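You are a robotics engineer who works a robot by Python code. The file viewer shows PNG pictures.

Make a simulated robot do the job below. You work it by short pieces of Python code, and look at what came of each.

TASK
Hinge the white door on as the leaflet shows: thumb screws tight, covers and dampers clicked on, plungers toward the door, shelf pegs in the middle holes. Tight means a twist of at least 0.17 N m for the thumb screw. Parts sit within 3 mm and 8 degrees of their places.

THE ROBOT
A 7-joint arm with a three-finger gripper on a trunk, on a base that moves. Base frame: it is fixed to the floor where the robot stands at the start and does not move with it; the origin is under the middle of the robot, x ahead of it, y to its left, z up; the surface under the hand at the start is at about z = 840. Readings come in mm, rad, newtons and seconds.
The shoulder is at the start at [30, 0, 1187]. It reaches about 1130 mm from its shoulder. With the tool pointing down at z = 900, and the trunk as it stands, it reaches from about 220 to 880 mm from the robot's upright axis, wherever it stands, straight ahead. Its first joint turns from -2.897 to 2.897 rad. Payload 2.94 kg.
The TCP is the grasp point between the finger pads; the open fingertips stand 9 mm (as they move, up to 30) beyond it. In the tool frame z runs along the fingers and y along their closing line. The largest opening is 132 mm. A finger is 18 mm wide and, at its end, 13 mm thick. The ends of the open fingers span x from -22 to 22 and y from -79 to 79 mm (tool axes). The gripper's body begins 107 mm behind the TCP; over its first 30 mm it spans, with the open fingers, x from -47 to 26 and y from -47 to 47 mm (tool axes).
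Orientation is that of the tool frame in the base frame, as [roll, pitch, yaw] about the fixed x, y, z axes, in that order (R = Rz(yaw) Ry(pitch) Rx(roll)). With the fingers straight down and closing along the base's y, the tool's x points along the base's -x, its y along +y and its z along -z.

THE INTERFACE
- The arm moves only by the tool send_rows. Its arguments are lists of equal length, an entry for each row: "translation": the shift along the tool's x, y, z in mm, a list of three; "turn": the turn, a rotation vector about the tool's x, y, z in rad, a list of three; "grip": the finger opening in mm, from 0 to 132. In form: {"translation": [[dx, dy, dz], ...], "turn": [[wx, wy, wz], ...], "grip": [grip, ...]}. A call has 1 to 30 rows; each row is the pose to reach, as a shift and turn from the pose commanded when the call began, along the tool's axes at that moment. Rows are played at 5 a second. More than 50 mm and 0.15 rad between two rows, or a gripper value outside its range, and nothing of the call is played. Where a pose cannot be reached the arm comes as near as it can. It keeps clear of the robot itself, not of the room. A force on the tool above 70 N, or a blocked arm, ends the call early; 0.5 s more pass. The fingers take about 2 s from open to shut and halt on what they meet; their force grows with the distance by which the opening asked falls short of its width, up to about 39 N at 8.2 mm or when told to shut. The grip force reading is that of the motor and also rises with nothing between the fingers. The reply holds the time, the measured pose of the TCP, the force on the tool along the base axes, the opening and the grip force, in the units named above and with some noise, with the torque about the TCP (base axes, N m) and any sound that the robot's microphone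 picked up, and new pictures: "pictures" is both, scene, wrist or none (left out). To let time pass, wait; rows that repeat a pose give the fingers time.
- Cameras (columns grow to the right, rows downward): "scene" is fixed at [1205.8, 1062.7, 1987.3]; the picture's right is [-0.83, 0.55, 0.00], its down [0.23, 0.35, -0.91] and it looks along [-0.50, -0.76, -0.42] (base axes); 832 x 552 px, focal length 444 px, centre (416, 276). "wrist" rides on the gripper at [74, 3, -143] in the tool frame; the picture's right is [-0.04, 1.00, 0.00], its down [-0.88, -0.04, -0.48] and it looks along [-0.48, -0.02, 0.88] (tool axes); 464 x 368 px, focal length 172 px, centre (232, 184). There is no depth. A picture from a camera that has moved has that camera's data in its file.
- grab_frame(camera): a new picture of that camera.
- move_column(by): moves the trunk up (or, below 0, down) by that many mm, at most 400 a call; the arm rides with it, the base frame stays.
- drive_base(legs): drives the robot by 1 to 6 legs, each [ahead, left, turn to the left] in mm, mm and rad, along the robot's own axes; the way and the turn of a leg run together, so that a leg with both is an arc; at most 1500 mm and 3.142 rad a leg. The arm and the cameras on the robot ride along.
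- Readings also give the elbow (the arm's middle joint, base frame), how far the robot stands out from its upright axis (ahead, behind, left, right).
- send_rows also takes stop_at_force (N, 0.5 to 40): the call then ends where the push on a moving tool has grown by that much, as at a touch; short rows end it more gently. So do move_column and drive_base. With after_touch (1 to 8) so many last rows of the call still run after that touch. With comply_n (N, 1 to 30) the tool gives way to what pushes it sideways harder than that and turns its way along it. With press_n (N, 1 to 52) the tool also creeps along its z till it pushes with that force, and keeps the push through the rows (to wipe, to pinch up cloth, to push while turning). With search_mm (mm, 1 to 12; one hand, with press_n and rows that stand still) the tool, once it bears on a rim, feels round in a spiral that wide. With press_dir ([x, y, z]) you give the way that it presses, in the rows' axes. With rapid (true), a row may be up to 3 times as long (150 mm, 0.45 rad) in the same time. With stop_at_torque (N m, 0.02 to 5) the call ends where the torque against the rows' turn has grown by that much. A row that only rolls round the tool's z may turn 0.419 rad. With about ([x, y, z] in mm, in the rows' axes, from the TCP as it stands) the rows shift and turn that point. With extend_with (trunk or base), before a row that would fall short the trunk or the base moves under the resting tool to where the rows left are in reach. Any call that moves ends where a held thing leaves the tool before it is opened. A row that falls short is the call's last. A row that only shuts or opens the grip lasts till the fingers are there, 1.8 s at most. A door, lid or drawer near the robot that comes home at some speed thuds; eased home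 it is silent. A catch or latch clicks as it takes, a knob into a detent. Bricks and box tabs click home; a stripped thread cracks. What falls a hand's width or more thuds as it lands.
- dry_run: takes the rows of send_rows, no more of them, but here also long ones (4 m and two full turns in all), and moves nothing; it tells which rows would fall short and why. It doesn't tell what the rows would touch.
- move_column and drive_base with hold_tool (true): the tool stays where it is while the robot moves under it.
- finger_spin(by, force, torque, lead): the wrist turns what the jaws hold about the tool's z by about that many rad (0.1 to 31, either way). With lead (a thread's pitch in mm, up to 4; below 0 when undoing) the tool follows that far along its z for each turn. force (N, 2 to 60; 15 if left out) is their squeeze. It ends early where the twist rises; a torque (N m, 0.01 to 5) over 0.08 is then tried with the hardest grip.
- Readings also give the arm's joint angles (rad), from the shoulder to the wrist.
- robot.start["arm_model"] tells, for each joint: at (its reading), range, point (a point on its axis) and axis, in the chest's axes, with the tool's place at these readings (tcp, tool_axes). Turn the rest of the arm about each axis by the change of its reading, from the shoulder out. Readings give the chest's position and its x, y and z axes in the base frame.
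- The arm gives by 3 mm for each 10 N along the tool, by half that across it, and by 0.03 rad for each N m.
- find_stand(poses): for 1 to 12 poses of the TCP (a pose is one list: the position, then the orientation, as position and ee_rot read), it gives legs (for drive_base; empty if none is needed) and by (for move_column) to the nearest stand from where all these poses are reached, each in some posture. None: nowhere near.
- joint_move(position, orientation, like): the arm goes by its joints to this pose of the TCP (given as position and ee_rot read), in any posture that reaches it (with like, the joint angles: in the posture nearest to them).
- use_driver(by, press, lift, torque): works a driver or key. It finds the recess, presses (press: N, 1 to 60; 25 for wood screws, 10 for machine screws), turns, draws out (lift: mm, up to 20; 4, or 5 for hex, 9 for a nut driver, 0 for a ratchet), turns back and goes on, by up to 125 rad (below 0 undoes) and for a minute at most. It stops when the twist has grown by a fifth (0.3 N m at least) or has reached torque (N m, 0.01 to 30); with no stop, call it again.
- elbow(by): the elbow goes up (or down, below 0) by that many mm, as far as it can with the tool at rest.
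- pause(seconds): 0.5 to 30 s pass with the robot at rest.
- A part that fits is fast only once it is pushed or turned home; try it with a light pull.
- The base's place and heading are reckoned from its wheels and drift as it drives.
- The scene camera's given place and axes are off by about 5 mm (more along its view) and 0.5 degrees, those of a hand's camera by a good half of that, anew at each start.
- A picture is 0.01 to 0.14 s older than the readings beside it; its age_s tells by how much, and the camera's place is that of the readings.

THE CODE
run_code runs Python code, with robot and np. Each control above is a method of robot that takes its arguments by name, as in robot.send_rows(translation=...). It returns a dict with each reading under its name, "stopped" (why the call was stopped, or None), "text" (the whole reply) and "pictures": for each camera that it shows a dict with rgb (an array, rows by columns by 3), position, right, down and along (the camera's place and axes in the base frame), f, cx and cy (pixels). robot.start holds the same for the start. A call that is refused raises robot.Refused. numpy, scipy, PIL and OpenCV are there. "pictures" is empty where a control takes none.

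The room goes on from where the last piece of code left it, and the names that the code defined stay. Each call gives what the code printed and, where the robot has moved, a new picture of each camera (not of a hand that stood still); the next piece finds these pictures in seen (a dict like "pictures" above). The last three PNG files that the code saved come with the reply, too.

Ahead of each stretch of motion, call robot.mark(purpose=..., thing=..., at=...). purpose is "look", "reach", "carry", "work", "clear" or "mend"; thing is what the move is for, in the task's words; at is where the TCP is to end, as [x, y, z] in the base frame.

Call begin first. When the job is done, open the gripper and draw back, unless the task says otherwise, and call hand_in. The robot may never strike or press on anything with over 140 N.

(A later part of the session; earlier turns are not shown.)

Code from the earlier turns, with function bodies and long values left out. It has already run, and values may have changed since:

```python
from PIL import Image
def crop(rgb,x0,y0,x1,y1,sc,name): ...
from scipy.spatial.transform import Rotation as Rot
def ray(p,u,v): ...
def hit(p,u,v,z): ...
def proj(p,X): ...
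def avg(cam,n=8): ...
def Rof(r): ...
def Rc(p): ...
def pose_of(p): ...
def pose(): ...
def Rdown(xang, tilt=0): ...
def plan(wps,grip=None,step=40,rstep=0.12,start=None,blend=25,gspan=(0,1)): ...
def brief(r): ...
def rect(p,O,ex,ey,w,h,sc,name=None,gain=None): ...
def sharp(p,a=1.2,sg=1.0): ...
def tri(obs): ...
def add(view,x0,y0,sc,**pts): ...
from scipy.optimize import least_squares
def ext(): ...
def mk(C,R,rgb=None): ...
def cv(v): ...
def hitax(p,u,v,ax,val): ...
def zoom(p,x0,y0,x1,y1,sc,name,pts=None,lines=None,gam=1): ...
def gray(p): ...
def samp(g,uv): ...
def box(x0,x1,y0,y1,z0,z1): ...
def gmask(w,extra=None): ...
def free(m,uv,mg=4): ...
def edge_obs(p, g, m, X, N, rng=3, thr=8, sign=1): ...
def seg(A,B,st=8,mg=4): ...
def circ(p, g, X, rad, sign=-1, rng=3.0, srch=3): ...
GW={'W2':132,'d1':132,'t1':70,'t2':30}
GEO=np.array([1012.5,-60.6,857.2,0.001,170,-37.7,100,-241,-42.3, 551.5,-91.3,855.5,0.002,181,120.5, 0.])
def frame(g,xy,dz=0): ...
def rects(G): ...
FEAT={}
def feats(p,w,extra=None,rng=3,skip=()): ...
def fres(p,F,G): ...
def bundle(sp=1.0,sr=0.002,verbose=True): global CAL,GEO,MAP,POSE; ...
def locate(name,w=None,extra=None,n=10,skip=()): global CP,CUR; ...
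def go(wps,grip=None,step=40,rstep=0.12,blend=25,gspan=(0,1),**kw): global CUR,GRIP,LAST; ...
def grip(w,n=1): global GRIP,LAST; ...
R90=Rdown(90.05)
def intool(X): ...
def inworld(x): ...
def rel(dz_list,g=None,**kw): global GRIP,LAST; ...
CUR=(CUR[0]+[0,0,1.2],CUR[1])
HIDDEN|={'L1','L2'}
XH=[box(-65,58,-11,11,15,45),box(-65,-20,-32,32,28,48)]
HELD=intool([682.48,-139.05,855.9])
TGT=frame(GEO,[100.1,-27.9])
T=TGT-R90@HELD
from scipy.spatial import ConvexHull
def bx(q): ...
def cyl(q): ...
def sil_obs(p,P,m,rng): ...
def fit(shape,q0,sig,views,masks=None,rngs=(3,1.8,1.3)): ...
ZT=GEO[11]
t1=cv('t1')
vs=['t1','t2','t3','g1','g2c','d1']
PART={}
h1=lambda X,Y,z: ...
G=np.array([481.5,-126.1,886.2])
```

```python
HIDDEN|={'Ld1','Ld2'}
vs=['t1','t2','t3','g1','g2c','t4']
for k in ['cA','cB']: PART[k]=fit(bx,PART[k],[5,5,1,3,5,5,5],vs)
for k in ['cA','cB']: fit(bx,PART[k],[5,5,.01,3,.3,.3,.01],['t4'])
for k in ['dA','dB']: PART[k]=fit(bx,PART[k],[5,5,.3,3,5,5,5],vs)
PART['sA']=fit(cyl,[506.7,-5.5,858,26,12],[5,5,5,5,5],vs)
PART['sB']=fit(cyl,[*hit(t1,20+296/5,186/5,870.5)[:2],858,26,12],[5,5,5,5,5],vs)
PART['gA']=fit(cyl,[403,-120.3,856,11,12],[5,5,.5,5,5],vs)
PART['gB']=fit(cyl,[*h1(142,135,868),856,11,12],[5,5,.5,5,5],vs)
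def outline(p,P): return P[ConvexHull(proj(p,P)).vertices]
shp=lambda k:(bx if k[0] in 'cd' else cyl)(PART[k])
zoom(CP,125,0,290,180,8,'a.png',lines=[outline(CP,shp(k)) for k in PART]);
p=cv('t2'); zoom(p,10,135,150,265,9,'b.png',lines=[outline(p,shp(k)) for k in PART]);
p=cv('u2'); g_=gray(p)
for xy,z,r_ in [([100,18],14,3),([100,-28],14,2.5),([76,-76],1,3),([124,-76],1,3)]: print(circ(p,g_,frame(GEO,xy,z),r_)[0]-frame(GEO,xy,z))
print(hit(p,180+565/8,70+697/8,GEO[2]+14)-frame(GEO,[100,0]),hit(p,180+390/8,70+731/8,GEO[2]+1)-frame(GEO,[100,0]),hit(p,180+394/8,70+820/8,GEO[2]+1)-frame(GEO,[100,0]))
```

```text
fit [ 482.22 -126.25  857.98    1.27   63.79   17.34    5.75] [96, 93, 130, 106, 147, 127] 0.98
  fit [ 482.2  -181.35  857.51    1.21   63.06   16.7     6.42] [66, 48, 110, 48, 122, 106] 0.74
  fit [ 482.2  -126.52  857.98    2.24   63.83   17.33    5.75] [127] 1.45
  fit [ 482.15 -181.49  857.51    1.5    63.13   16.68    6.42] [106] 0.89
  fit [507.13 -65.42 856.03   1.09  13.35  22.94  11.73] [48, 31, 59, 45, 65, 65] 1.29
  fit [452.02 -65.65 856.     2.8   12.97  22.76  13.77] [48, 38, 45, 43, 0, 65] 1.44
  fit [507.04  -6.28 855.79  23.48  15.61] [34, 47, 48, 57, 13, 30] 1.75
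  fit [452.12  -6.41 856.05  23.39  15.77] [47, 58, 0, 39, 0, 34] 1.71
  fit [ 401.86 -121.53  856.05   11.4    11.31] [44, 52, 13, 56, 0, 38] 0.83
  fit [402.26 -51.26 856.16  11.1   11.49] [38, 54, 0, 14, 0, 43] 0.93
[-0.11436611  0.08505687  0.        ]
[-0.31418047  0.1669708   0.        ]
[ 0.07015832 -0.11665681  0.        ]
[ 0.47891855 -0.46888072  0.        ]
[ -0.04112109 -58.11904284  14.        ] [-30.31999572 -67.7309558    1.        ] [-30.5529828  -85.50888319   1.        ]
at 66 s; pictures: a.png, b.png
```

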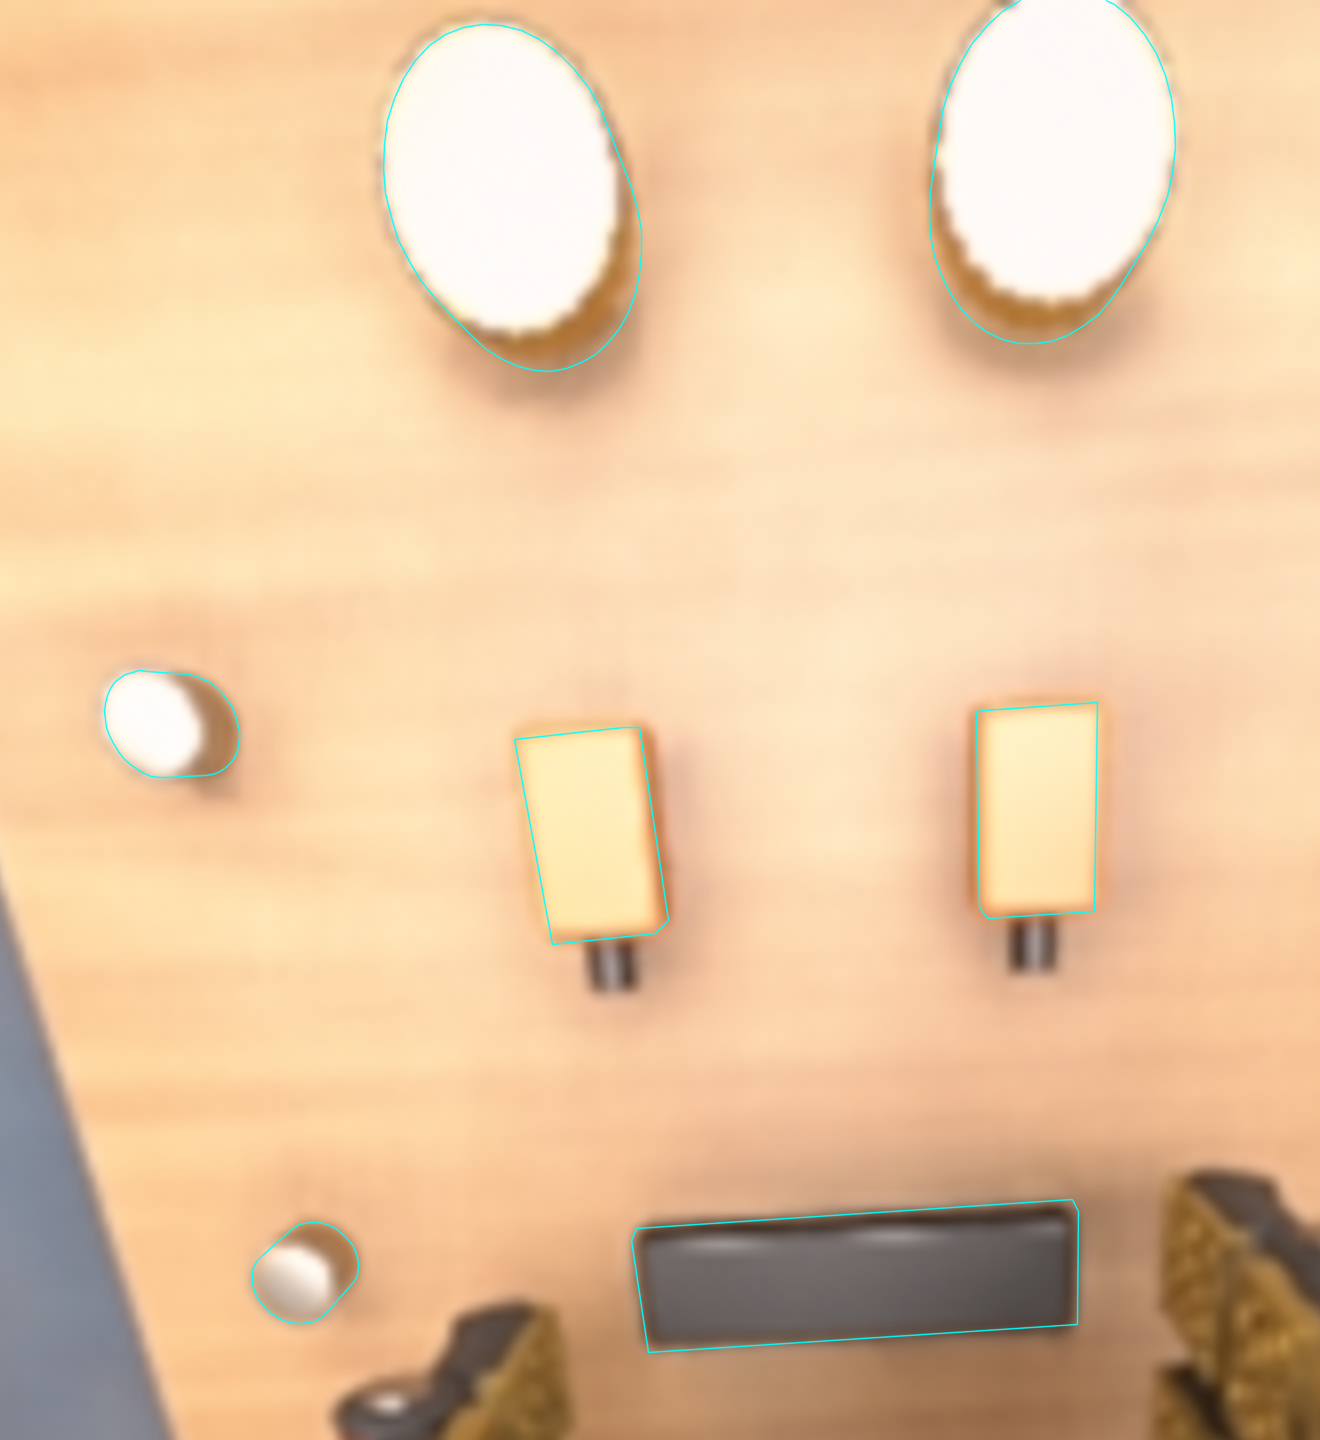

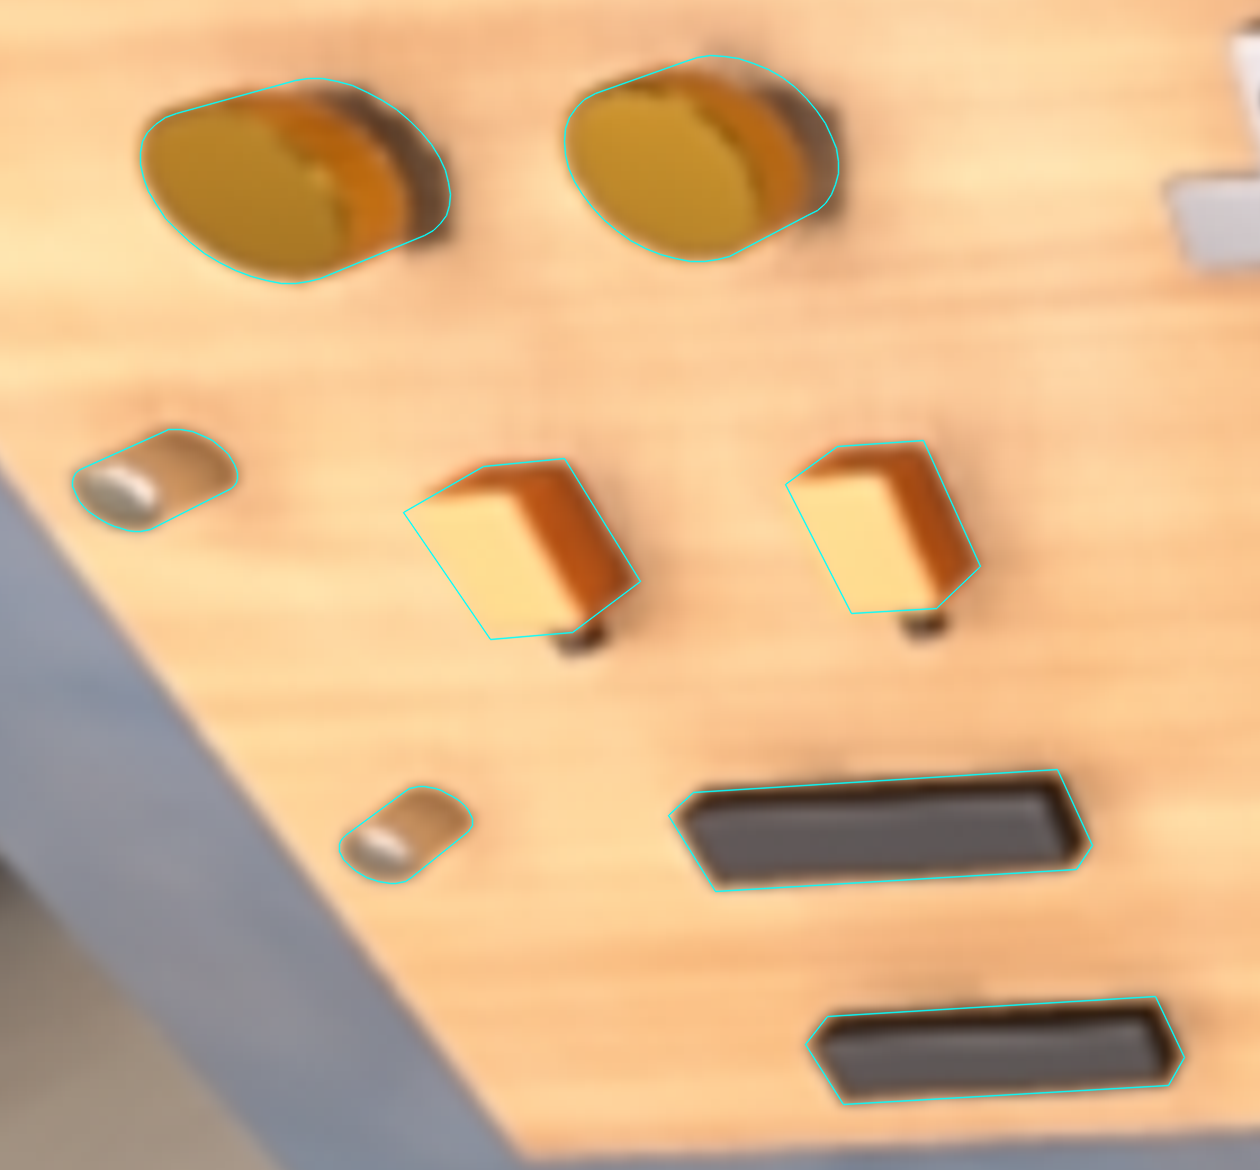

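```python
def sdist(p,P,e):
    if not len(e): return np.zeros(0)
    Eq=ConvexHull(proj(p,P)).equations; return (e@Eq[:,:2].T+Eq[:,2]).max(1)
def fit(shape,q0,sig,views,masks=None,rngs=(2.5,1.8,1.3)):
    q0=np.array(q0,float);q=q0.copy();sig=np.array(sig,float); cams=[cv(v) if isinstance(v,str) else v for v in views]; ms=masks or [gmask(GW[v]) for v in views]
    for rng in rngs:
        ob=[sil_obs(p,shape(q),m,rng) for p,m in zip(cams,ms)]
        f=lambda d:np.concatenate([sdist(p,shape(q0+d),e)/.3 for p,(e,n) in zip(cams,ob)]+[d/sig])
        o=least_squares(f,q-q0,loss='soft_l1',x_scale='jac'); q=q0+o.x
    print('  fit',q.round(2),[len(e) for e,n in ob],np.sqrt((o.fun**2).mean()).round(2)); return q
for k in ['cA','cB','dA','dB']:
    PART[k][3]=0; PART[k]=fit(bx,PART[k],[5,5,1,3,5,5,5],vs)
G=np.array([PART['cA'][0]-1,PART['cA'][1],886.0])
r=go([(G+[0,0,12],R90),(G,R90)],step=6,blend=4,stop_at_force=6)
locate('g3'); fit(bx,PART['cA'],[5,5,.01,3,.3,.3,.01],['g3']);
```

```text
fit [ 482.2  -126.28  857.84    0.08   63.67   17.24    5.94] [96, 92, 129, 107, 147, 127] 0.6
  fit [ 482.29 -181.33  857.41    0.09   62.7    16.52    6.79] [67, 47, 110, 47, 124, 106] 0.44
  fit [507.12 -65.43 856.     1.14  13.34  22.96  11.96] [49, 31, 60, 45, 65, 65] 1.32
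  fit [451.92 -65.74 855.55   0.55  12.22  22.89  15.01] [48, 37, 45, 45, 0, 65] 1.32
t: 67.6 | position: [483.1, -125.8, 886.6] | ee_rot: [-3.138, 0.0, 1.571] | ft_force: [-0.1, 0.4, 0.5] | torque: [0.01, 0.02, 0.0] | grip_width: 77.5 | finger_force: 0.0 | joint angles: [2.168, 0.567, 0.539, 1.307, -0.007, 0.723, -0.588] | joints allow a turn about the tool's z of: [3.491, -2.269] | stopped: None
  loc g3 [ 481.36 -125.8   886.04] [-179.84   -0.25   90.04] d [-0.4  0.3 -0.2] [ 0.     -0.0004  0.0002] n 36 0 rms 0.22
  fit [ 482.24 -126.5   857.84    0.18   63.95   17.56    5.94] [141] 0.49
at 68 s; pictures: scene, wrist
```

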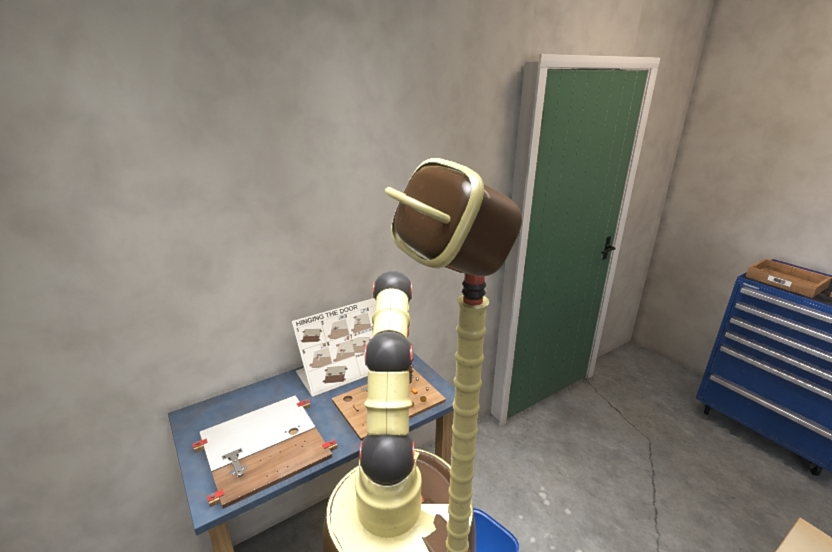

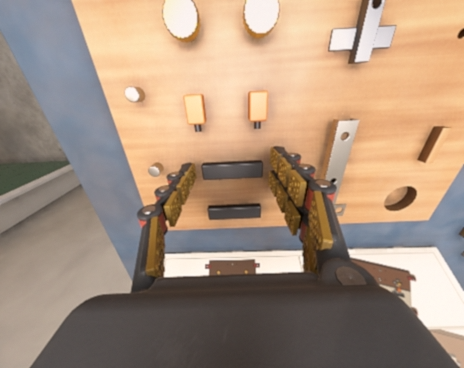

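```python
r=grip(52)
locate('g3c'); q=fit(bx,PART['cA'],[5,5,.01,3,.3,.3,.01],['g3c'])
HELD=intool([q[0],q[1],ZT]); print(HELD); QH=np.array([intool(x) for x in bx(q)])
a=zoom(CP,180,135,290,205,9,None,lines=[outline(CP,inworld(QH))],gam=.7)
TGT=frame(GEO,[100,-76]); T=TGT-R90@HELD; print(T)
robot.mark(purpose="carry",thing="cover",at=T.tolist())
p0=CUR[0]
r=go([(p0+[0,0,18],None)],step=7)
locate('g3u'); b=zoom(CP,180,135,290,205,9,None,lines=[outline(CP,inworld(QH))],gam=.7)
Image.fromarray(np.vstack([a,b])).save('a.png')
```

```text
t: 68.8 | position: [483.3, -125.9, 886.1] | ee_rot: [-3.135, 0.005, 1.571] | ft_force: [0.6, -0.3, 0.3] | mean force: [0.17, 0.06, 0.01] | torque: [-0.03, 0.01, 0.0] | grip_width: 63.8 | finger_force: 37.0 | joint angles: [2.168, 0.562, 0.545, 1.312, -0.005, 0.712, -0.588] | joints allow a turn about the tool's z of: [3.491, -2.269] | stopped: None
  loc g3c [ 481.62 -125.8   885.59] [-179.63    0.1    90.05] d [-2.3 -0.1  0.5] [-0.0003 -0.0007  0.001 ] n 35 0 rms 0.44
  fit [ 482.2  -126.67  857.84    0.26   63.67   17.55    5.94] [104] 0.49
[-0.81966605  0.76933845 29.67765503]
[1111.75860453 -135.52327915  888.09394222]
t: 70.1 | position: [482.6, -126.0, 900.6] | ee_rot: [-3.135, 0.005, 1.571] | ft_force: [0.5, -0.2, -0.1] | torque: [0.0, -0.01, 0.01] | grip_width: 63.8 | finger_force: 39.2 | joint angles: [2.168, 0.538, 0.534, 1.321, -0.005, 0.737, -0.588] | joints allow a turn about the tool's z of: [3.491, -2.269] | stopped: None
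  loc g3u [ 481.36 -125.81  902.98] [-179.68    0.14   90.06] d [0.3 0.5 1. ] [0.0001 0.0006 0.0002] n 39 0 rms 0.25
at 70 s; pictures: scene, wrist, a.png
```

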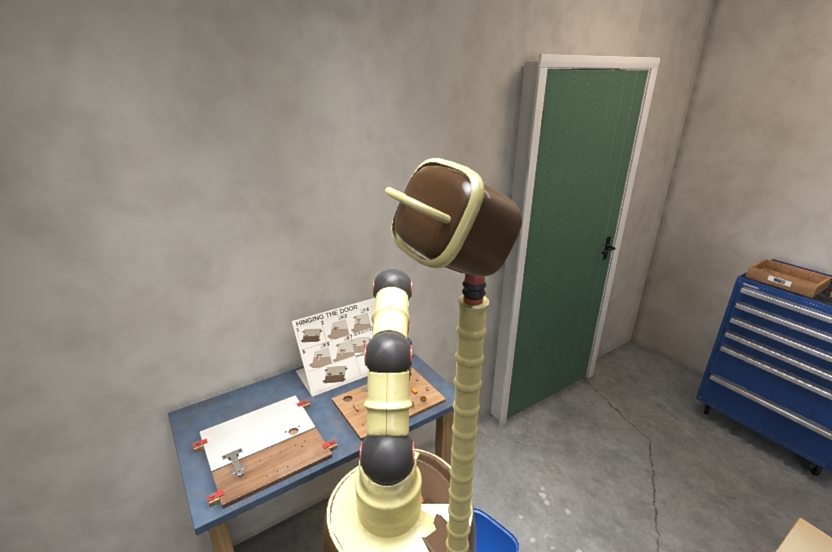

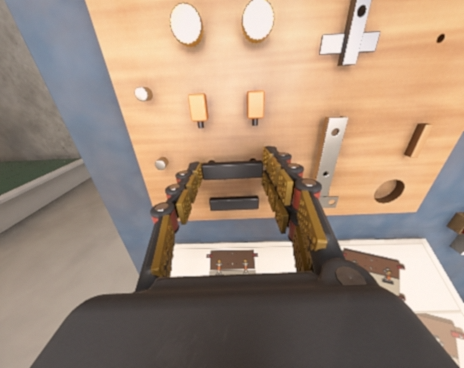

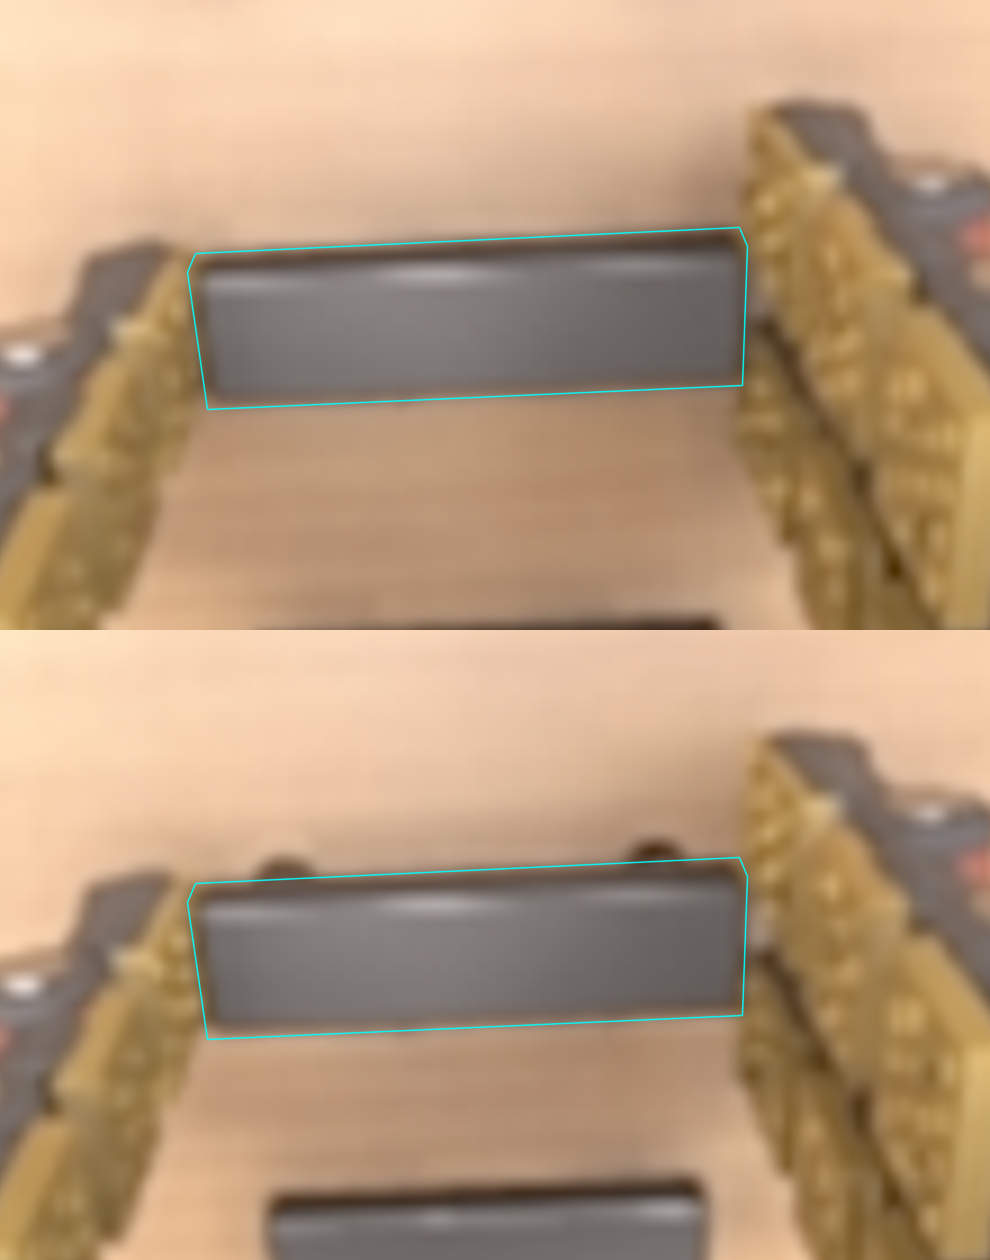

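```python
print(hit(CP,180+283/9,135+229/9,ZT),hit(CP,180+657/9,135+211/9,ZT))
XC=[box(-11,11,-34,34,18,40)]
r=go([(p0+[10,0,58],R90),(T+[-15,0,58],R90),(T+[0,0,20],R90)],blend=20)
locate('h3',extra=XC); zoom(CP,170,100,300,230,9,'a.png',pts=[frame(GEO,[76,-76],1),frame(GEO,[124,-76],1)],lines=[outline(CP,inworld(QH))]);
print(inworld(HELD)-TGT)
```

```text
[ 457.91558173 -122.71459063  855.91149313] [ 506.35012487 -122.5043511   855.91149313]
t: 75.0 | position: [1112.6, -131.8, 909.4] | ee_rot: [3.135, 0.0, 1.573] | ft_force: [-0.3, 0.4, -0.8] | torque: [-0.01, -0.02, 0.03] | grip_width: 63.8 | finger_force: 39.0 | joint angles: [1.124, 0.438, 0.578, 1.433, 0.009, 0.688, 0.445] | joints allow a turn about the tool's z of: [2.443, -3.316] | stopped: None
  loc h3 [1112.28 -132.48  909.51] [179.64  -0.06  90.09] d [-0.9  0.6  0.2] [-0.0007  0.0015 -0.0006] n 66 7 rms 0.49
[ 0.70875219  3.07378084 21.42157403]
at 75 s; pictures: scene, wrist, a.png
```

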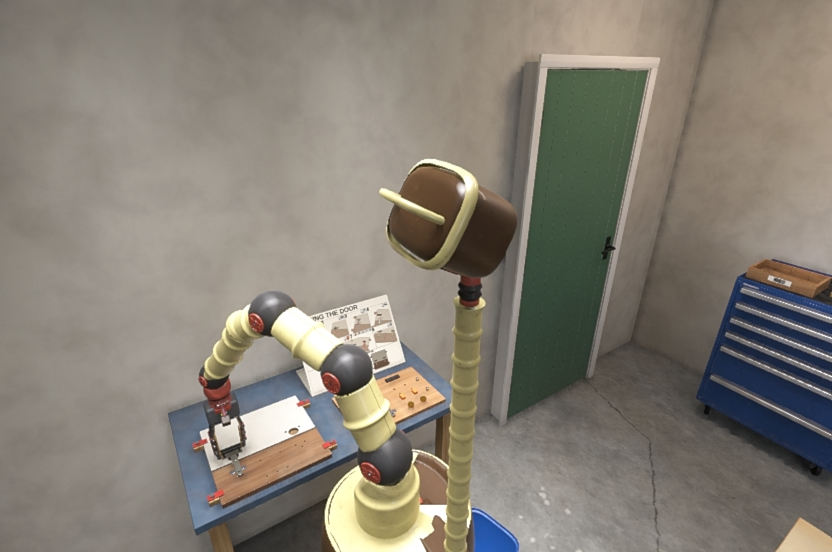

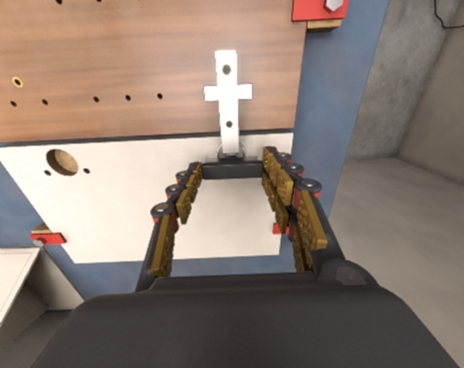

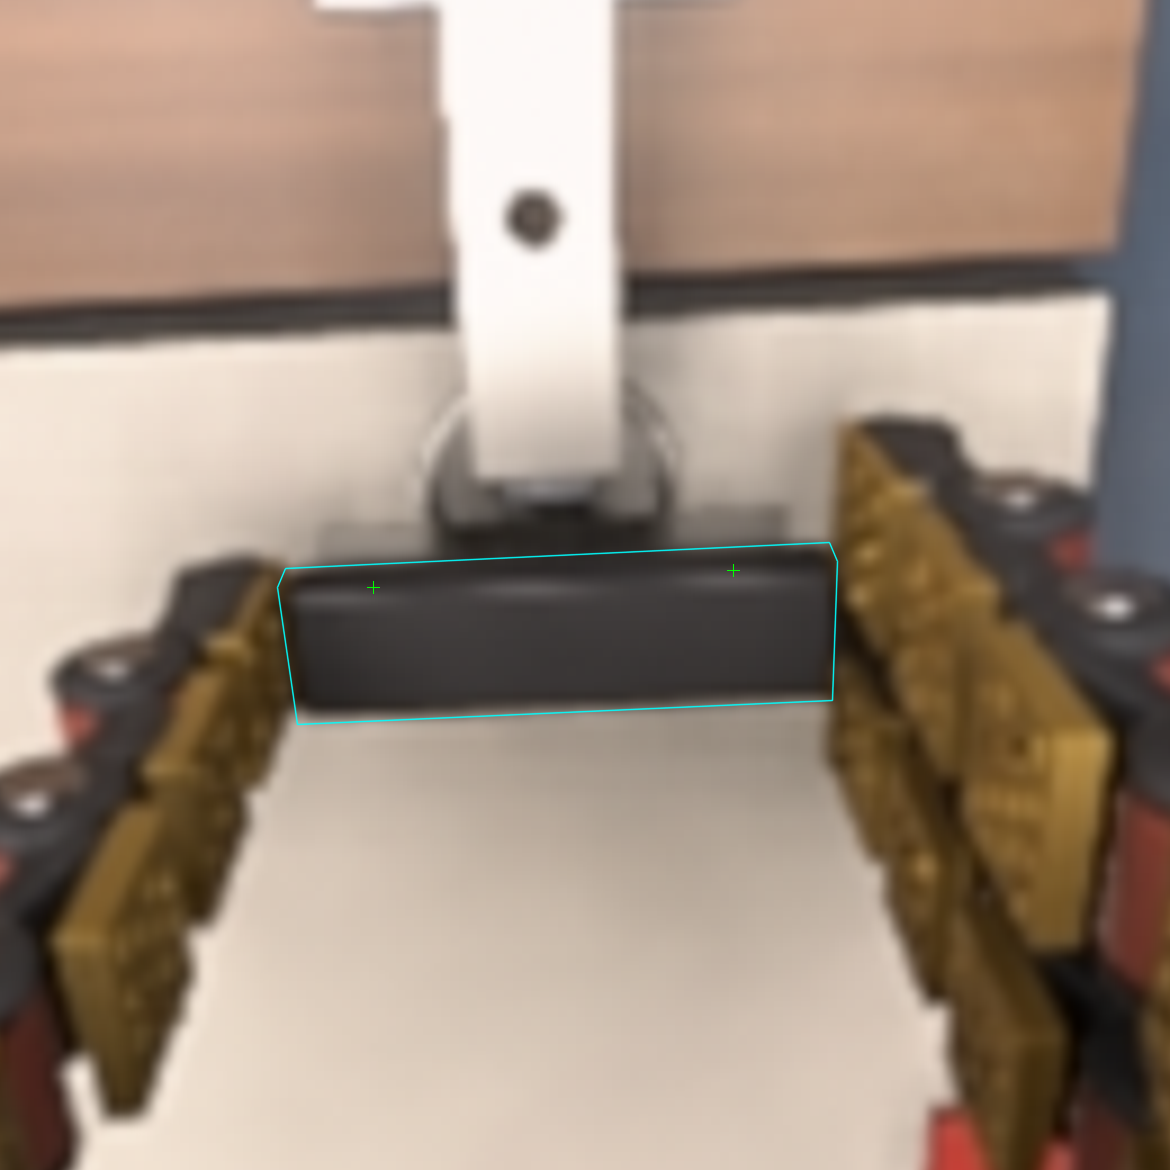

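```python
r=go([(T+[0,0,13],R90)],step=4)
locate('h3a',extra=XC); e=inworld(HELD)-TGT; print(e)
def down(e,to,force,step=1.5):
    p=CUR[0]-[e[0],e[1],0]
    return go([(p+[0,0,-.5],None),(p+[0,0,to-e[2]],None)],step=step,blend=.3,stop_at_force=force)
r=down(e,-1,8)
locate('h3b',extra=XC); print(inworld(HELD)-TGT)
zoom(CP,170,100,300,230,9,'a.png',lines=[outline(CP,inworld(QH))]);
```

```text
t: 76.3 | position: [1113.9, -137.3, 901.8] | ee_rot: [-3.138, 0.005, 1.572] | ft_force: [-0.4, -0.6, -0.5] | torque: [0.01, -0.02, -0.02] | grip_width: 63.8 | finger_force: 38.9 | joint angles: [1.122, 0.456, 0.578, 1.421, -0.005, 0.681, 0.456] | joints allow a turn about the tool's z of: [2.443, -3.316] | stopped: None
  loc h3a [1112.05 -136.75  902.2 ] [-179.88    0.19   90.15] d [-1.3  1.6  0.5] [ 0.0004  0.0015 -0.0003] n 64 7 rms 0.43
[ 0.23047934 -1.32554174 14.11056034]
t: 79.5 | position: [1111.7, -136.1, 889.5] | ee_rot: [-3.136, 0.005, 1.572] | ft_force: [0.2, 0.8, 0.4] | torque: [0.02, 0.07, -0.03] | grip_width: 63.8 | finger_force: 38.9 | joint angles: [1.122, 0.473, 0.586, 1.414, -0.009, 0.663, 0.459] | joints allow a turn about the tool's z of: [2.443, -3.316] | heard: snap | stopped in row 13: the force on the tool changed by as much as was asked; the commanded pose now lies on the row's line, as far along as the tool got | stopped: stopped in row 13: the force on the tool changed by as much as was asked; the commanded pose now lies on the row's line, as far along as the tool got
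  loc h3b [1111.82 -135.78  889.57] [-179.76    0.17   90.15] d [-0.5  0.6  0.5] [-0.0001  0.0012  0.0001] n 62 6 rms 0.54
[-0.06076352 -0.34106229  1.47551087]
at 80 s; pictures: scene, wrist, a.png
```

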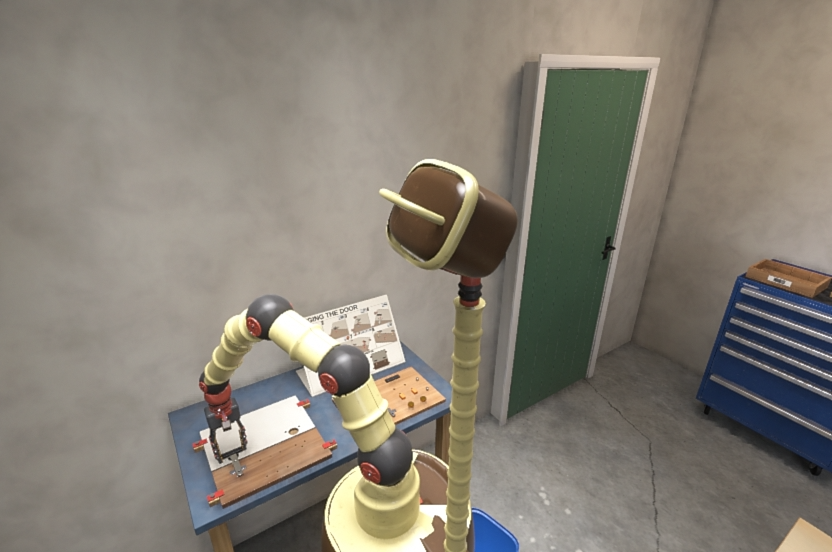

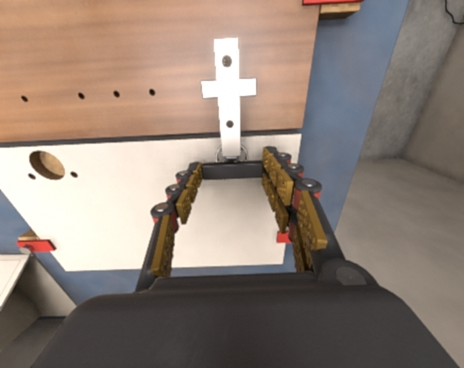

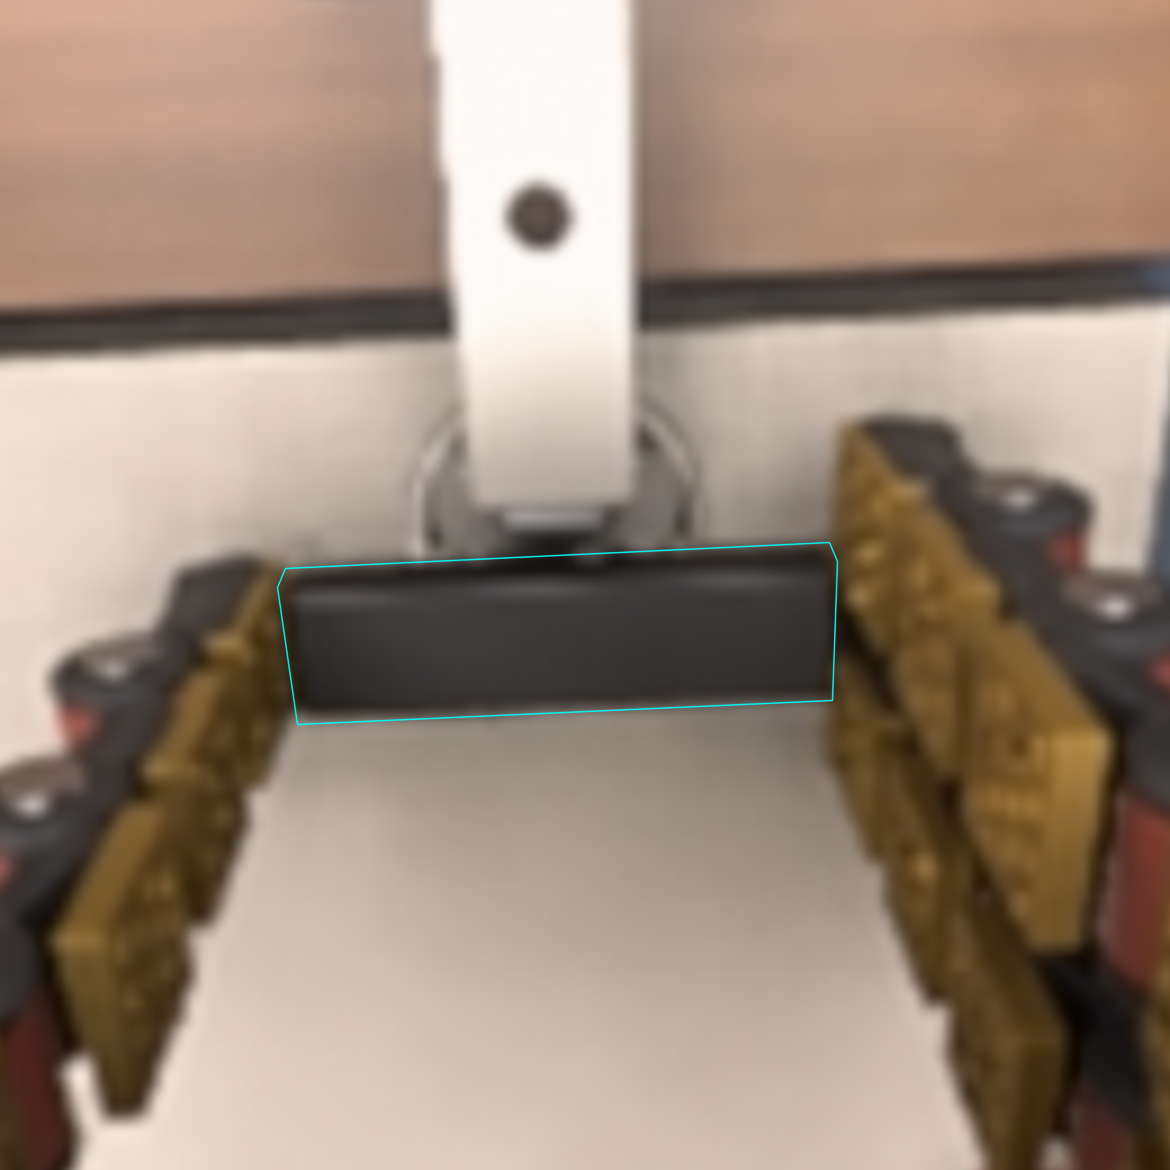

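```python
robot.mark(purpose="work",thing="cover",at=(T+[0,0,1]).tolist())
r=rel([2,4,6,7.5],stop_at_force=26)
locate('h3c',extra=XC); print(inworld(HELD)-TGT)
```

```text
t: 80.5 | position: [1111.7, -136.0, 889.5] | ee_rot: [-3.136, 0.007, 1.572] | ft_force: [-1.1, 1.7, 14.2] | torque: [0.03, 0.14, 0.0] | grip_width: 63.8 | finger_force: 38.8 | joint angles: [1.122, 0.478, 0.585, 1.41, -0.009, 0.663, 0.459] | joints allow a turn about the tool's z of: [2.443, -3.316] | stopped: None
  loc h3c [1111.8  -135.73  889.58] [-179.79    0.25   90.15] d [-0.6  0.6  0.5] [0.0002 0.0014 0.0002] n 62 6 rms 0.54
[-0.06293699 -0.33324735  1.48880083]
at 81 s; pictures: scene, wrist
```

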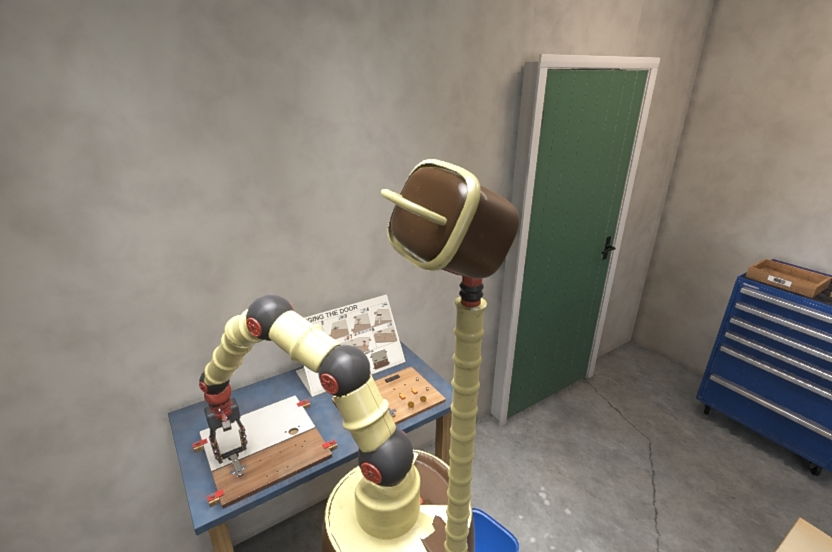

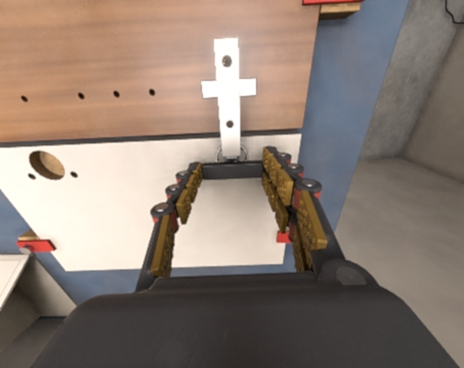

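```python
r=rel([-4,-7.5,-9])
locate('h3d',extra=XC); print(inworld(HELD)-TGT)
```

```text
t: 81.3 | position: [1111.7, -136.0, 889.5] | ee_rot: [-3.136, 0.005, 1.572] | ft_force: [1.3, -1.4, -4.5] | torque: [-0.05, 0.07, 0.01] | grip_width: 63.8 | finger_force: 39.0 | joint angles: [1.122, 0.469, 0.586, 1.417, -0.009, 0.661, 0.459] | joints allow a turn about the tool's z of: [2.443, -3.316] | stopped: None
  loc h3d [1111.79 -135.77  889.57] [-179.78    0.19   90.15] d [-0.5  0.5  0.5] [0.0002 0.0013 0.0003] n 62 6 rms 0.54
[-0.07986606 -0.34142626  1.47798879]
at 81 s; pictures: scene, wrist
```

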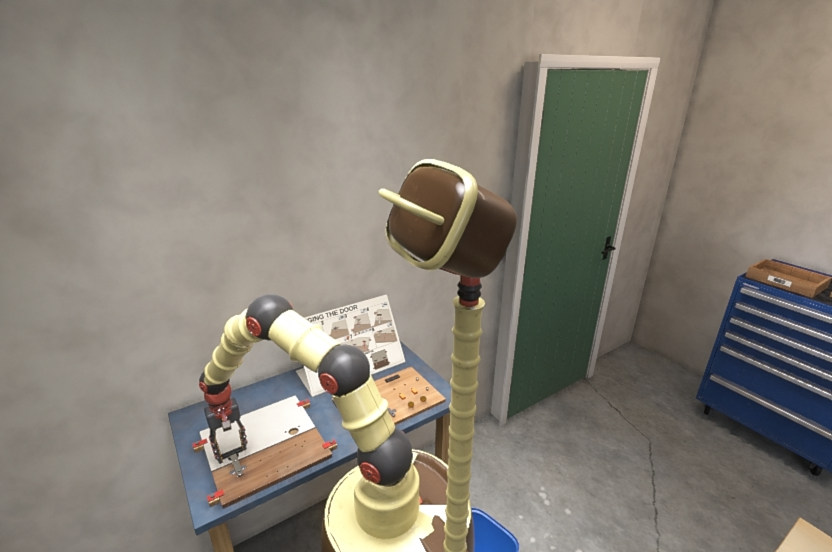

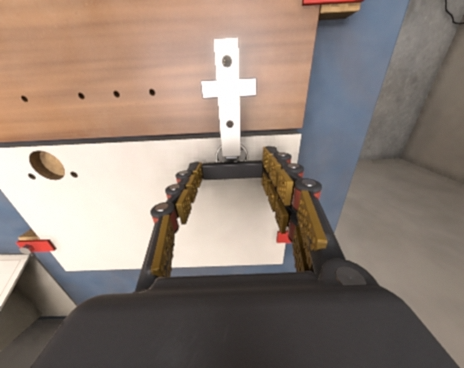

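```python
robot.mark(purpose="clear",thing="cover",at=(T+[0,0,40]).tolist())
r=rel([1,1.2,1.2],[60,72,78])
G=np.array([506.1,-6.3,891.5])
robot.mark(purpose="reach",thing="thumb screw",at=G.tolist())
r=go([(T+[0,0,35],R90),(T+[-40,10,62],R90),(G+[25,0,58],R90),(G+[0,2,22],R90)],grip=38,gspan=(.25,.7),blend=20)
locate('t5'); zoom(CP,170,100,300,230,9,'b.png',gam=.7,lines=[outline(CP,shp('sA'))]);
keep='W2 d1 t1 t2 g1 h1 u1 t3 g2c h2 u2 t4 g3u h3 t5'.split()
FEAT={k:FEAT[k] for k in keep}; GEO0=GEO.copy(); CAL0=CAL.copy()
bundle()
```

```text
t: 83.0 | position: [1111.2, -135.5, 888.7] | ee_rot: [-3.134, 0.0, 1.573] | ft_force: [-0.5, -0.3, 0.3] | torque: [0.0, 0.01, 0.02] | grip_width: 77.7 | finger_force: 0.0 | joint angles: [1.122, 0.471, 0.586, 1.415, -0.01, 0.665, 0.461] | joints allow a turn about the tool's z of: [2.443, -3.316] | stopped: None
t: 87.9 | position: [505.7, -3.2, 914.1] | ee_rot: [3.137, -0.002, 1.57] | ft_force: [-0.5, 0.2, -0.7] | torque: [0.01, -0.01, 0.03] | grip_width: 38.0 | finger_force: 0.1 | joint angles: [2.26, 0.284, 0.646, 1.613, 0.0, 0.6, -0.682] | joints allow a turn about the tool's z of: [3.665, -2.269] | stopped: None
  loc t5 [504.83  -3.48 914.06] [179.74  -0.21  89.92] d [-0.7 -1.4 -1. ] [-0.0003  0.0013 -0.0005] n 76 0 rms 0.5
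rms 0.461 cal [ 0.1505 -1.5111 -0.0054 -0.0003  0.0063  0.0078 -0.0015] sd [0.8812 0.9003 1.9987 0.0009 0.0009 0.0012 0.0016]
geo [1012.4913  -61.0226  858.4019   -0.0004  170.0069  -37.026    99.7265 -240.0798  -42.8343  552.3112  -91.0368  856.196    -0.0001  180.1303  119.9939
    0.2149]
W2 [ 0.15 -0.2   0.45] [ 0.0001 -0.0005  0.    ]
d1 [ 0.88 -0.   -0.04] [0.0002 0.001  0.001 ]
t1 [ 0.75 -0.04 -0.69] [ 0.0003 -0.0011  0.    ]
t2 [ 0.65 -0.43  0.39] [-0.0006 -0.0008 -0.0005]
g1 [-0.63 -0.32  0.78] [ 0.0001 -0.0005  0.0004]
h1 [-0.58  0.24 -0.58] [0.0009 0.0003 0.0012]
u1 [-0.06 -0.27  1.34] [-0.0002  0.0015  0.0002]
t3 [-0.27  0.77 -0.33] [-0.0006 -0.0024  0.0004]
g2c [-0.53  0.78 -0.45] [ 0.0006 -0.0014  0.0001]
h2 [-0.46  0.13 -0.2 ] [-0.0012  0.0019 -0.0009]
u2 [ 0.53  0.31 -0.06] [ 0.0009  0.0002 -0.0001]
t4 [-1.1  -0.25 -0.45] [-0.0006 -0.0006  0.0003]
g3u [0.77 0.68 0.88] [ 0.0001  0.0012 -0.    ]
h3 [-0.27 -0.15  0.16] [-0.0007  0.001  -0.0005]
t5 [ 0.16 -1.43 -0.88] [ 0.0005  0.0009 -0.0008]
at 88 s; pictures: scene, wrist, b.png
```

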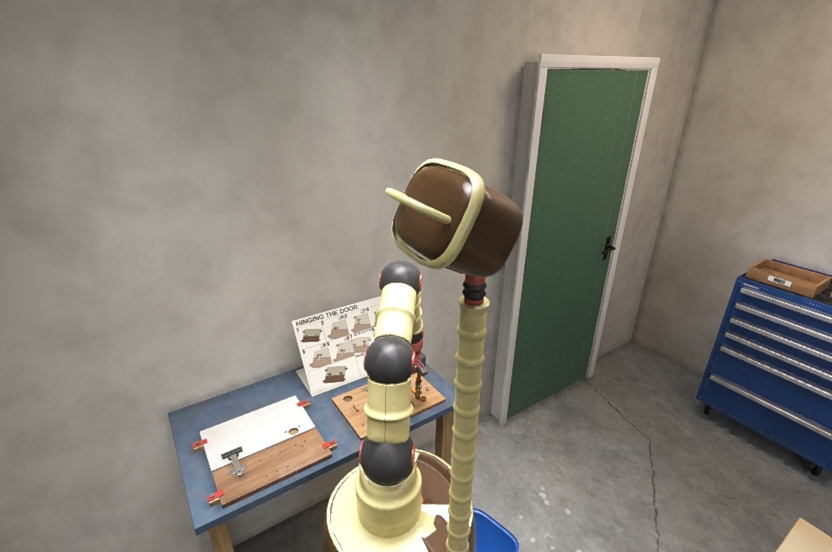

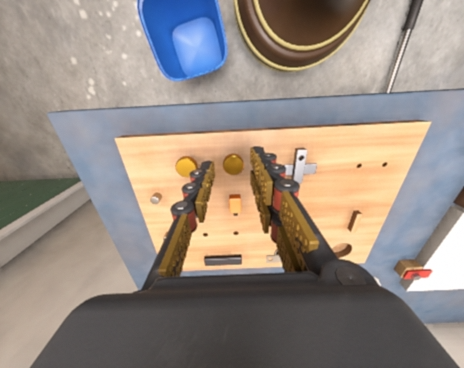

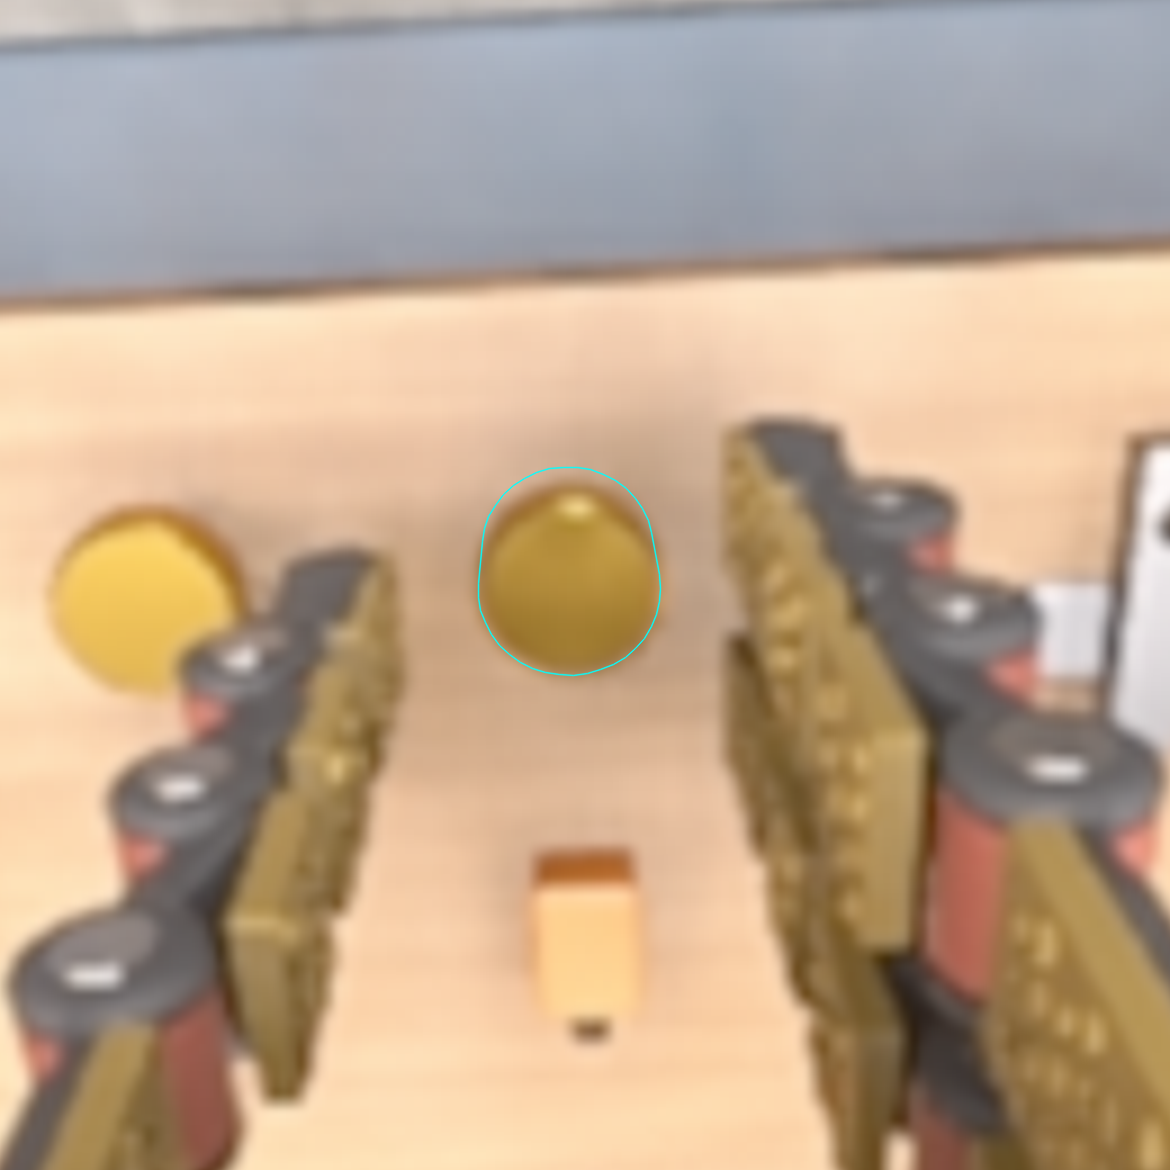

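```python
EXT_T,EXT_R=ext(); TC=mk(EXT_T,EXT_R); ZT=GEO[11]; ZP=GEO[2]; R90=Rdown(89.98)
locate('t5')
vs=['t1','t2','t3','g1','g2c','t4','g3u','t5']
for k in ['sA','sB']:
    PART[k][2]=862.5;PART[k][4]=9; PART[k]=fit(cyl,PART[k],[5,5,2,5,2],vs,rngs=(1.8,1.3,1.3))
for k in ['gA','gB']: PART[k]=fit(cyl,PART[k],[5,5,2,5,2],vs)
PART['cB']=fit(bx,PART['cB'],[5,5,1,3,5,5,5],vs)
for k in ['dA','dB']:
    PART[k][2:]=[ZT,0,14,24,12]; PART[k]=fit(bx,PART[k],[5,5,.1,3,1,1,1],vs,rngs=(1.5,1.3))
print({k:x.round(2).tolist() for k,x in MAP.items() if k[1]=='B'})
G=np.array([PART['sA'][0]-.4,PART['sA'][1],PART['sA'][2]+30-.5]); print(G)
r=go([(G+[0,0,13],R90),(G,R90)],step=6,blend=4,stop_at_force=6)
locate('g4'); q=fit(cyl,PART['sA'],[5,5,.01,.3,.01],['g4']); print(intool([q[0],q[1],q[2]]))
zoom(CP,180,125,290,215,9,'b.png',gam=.7,lines=[outline(CP,cyl(q))]);
```

```text
loc t5 [505.7   -3.35 914.16] [179.78  -0.24  89.91] d [ 0.3 -1.4 -0.8] [ 0.0002  0.0005 -0.0008] n 74 0 rms 0.43
  fit [507.09  -6.16 862.39  23.52   9.15] [40, 47, 42, 52, 4, 28, 31, 40] 1.17
  fit [452.07  -6.15 862.33  23.53   9.39] [46, 50, 0, 31, 0, 35, 36, 18] 1.25
  fit [ 401.97 -121.19  856.35   11.42   11.34] [44, 52, 13, 56, 0, 37, 43, 0] 0.87
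  fit [402.44 -51.04 856.45  11.01  11.66] [39, 55, 0, 14, 0, 43, 46, 46] 1.08
  fit [ 482.25 -181.12  857.74   -0.     62.82   16.58    6.63] [68, 50, 111, 52, 123, 106, 110, 80] 0.46
  fit [507.25 -65.28 856.24   0.74  13.25  22.98  11.69] [48, 32, 60, 45, 66, 65, 62, 41] 1.29
  fit [451.88 -65.55 855.64   0.32  12.06  22.53  14.8 ] [46, 36, 44, 45, 0, 65, 64, 0] 1.31
{'pBh': [587.11, -2.62, 865.34], 'pBb1': [582.25, 7.05, 865.23], 'pBb2': [592.79, 7.08, 865.23], 'pBb3': [581.71, -36.45, 865.25], 'pBb4': [592.52, -36.5, 865.27], 'pBw1': [564.31, -14.58, 858.76], 'pBw2': [564.05, -27.65, 858.74], 'pBw3': [611.17, -14.09, 858.8], 'pBw4': [611.02, -27.18, 858.81], 'hBs': [587.45, -93.01, 870.09], 'hBd': [587.34, -139.16, 870.13], 'hBf2': [611.08, -187.77, 856.72]}
[506.68802505  -6.15609883 891.89085991]
t: 89.3 | position: [505.8, -6.2, 892.8] | ee_rot: [-3.141, 0.001, 1.569] | ft_force: [0.3, 0.1, -1.2] | torque: [0.01, -0.01, 0.02] | grip_width: 38.0 | finger_force: 0.1 | joint angles: [2.255, 0.318, 0.661, 1.599, 0.003, 0.559, -0.679] | joints allow a turn about the tool's z of: [3.665, -2.269] | stopped: None
  loc g4 [506.37  -6.54 892.18] [179.9    0.08  89.91] d [-0.6 -0.  -0.5] [-0.0001  0.0002 -0.0006] n 69 0 rms 0.35
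  fit [507.03  -7.73 862.39  21.69   9.15] [37] 1.76
[-1.14973164  0.60892348 29.79560336]
at 89 s; pictures: scene, wrist, b.png
```

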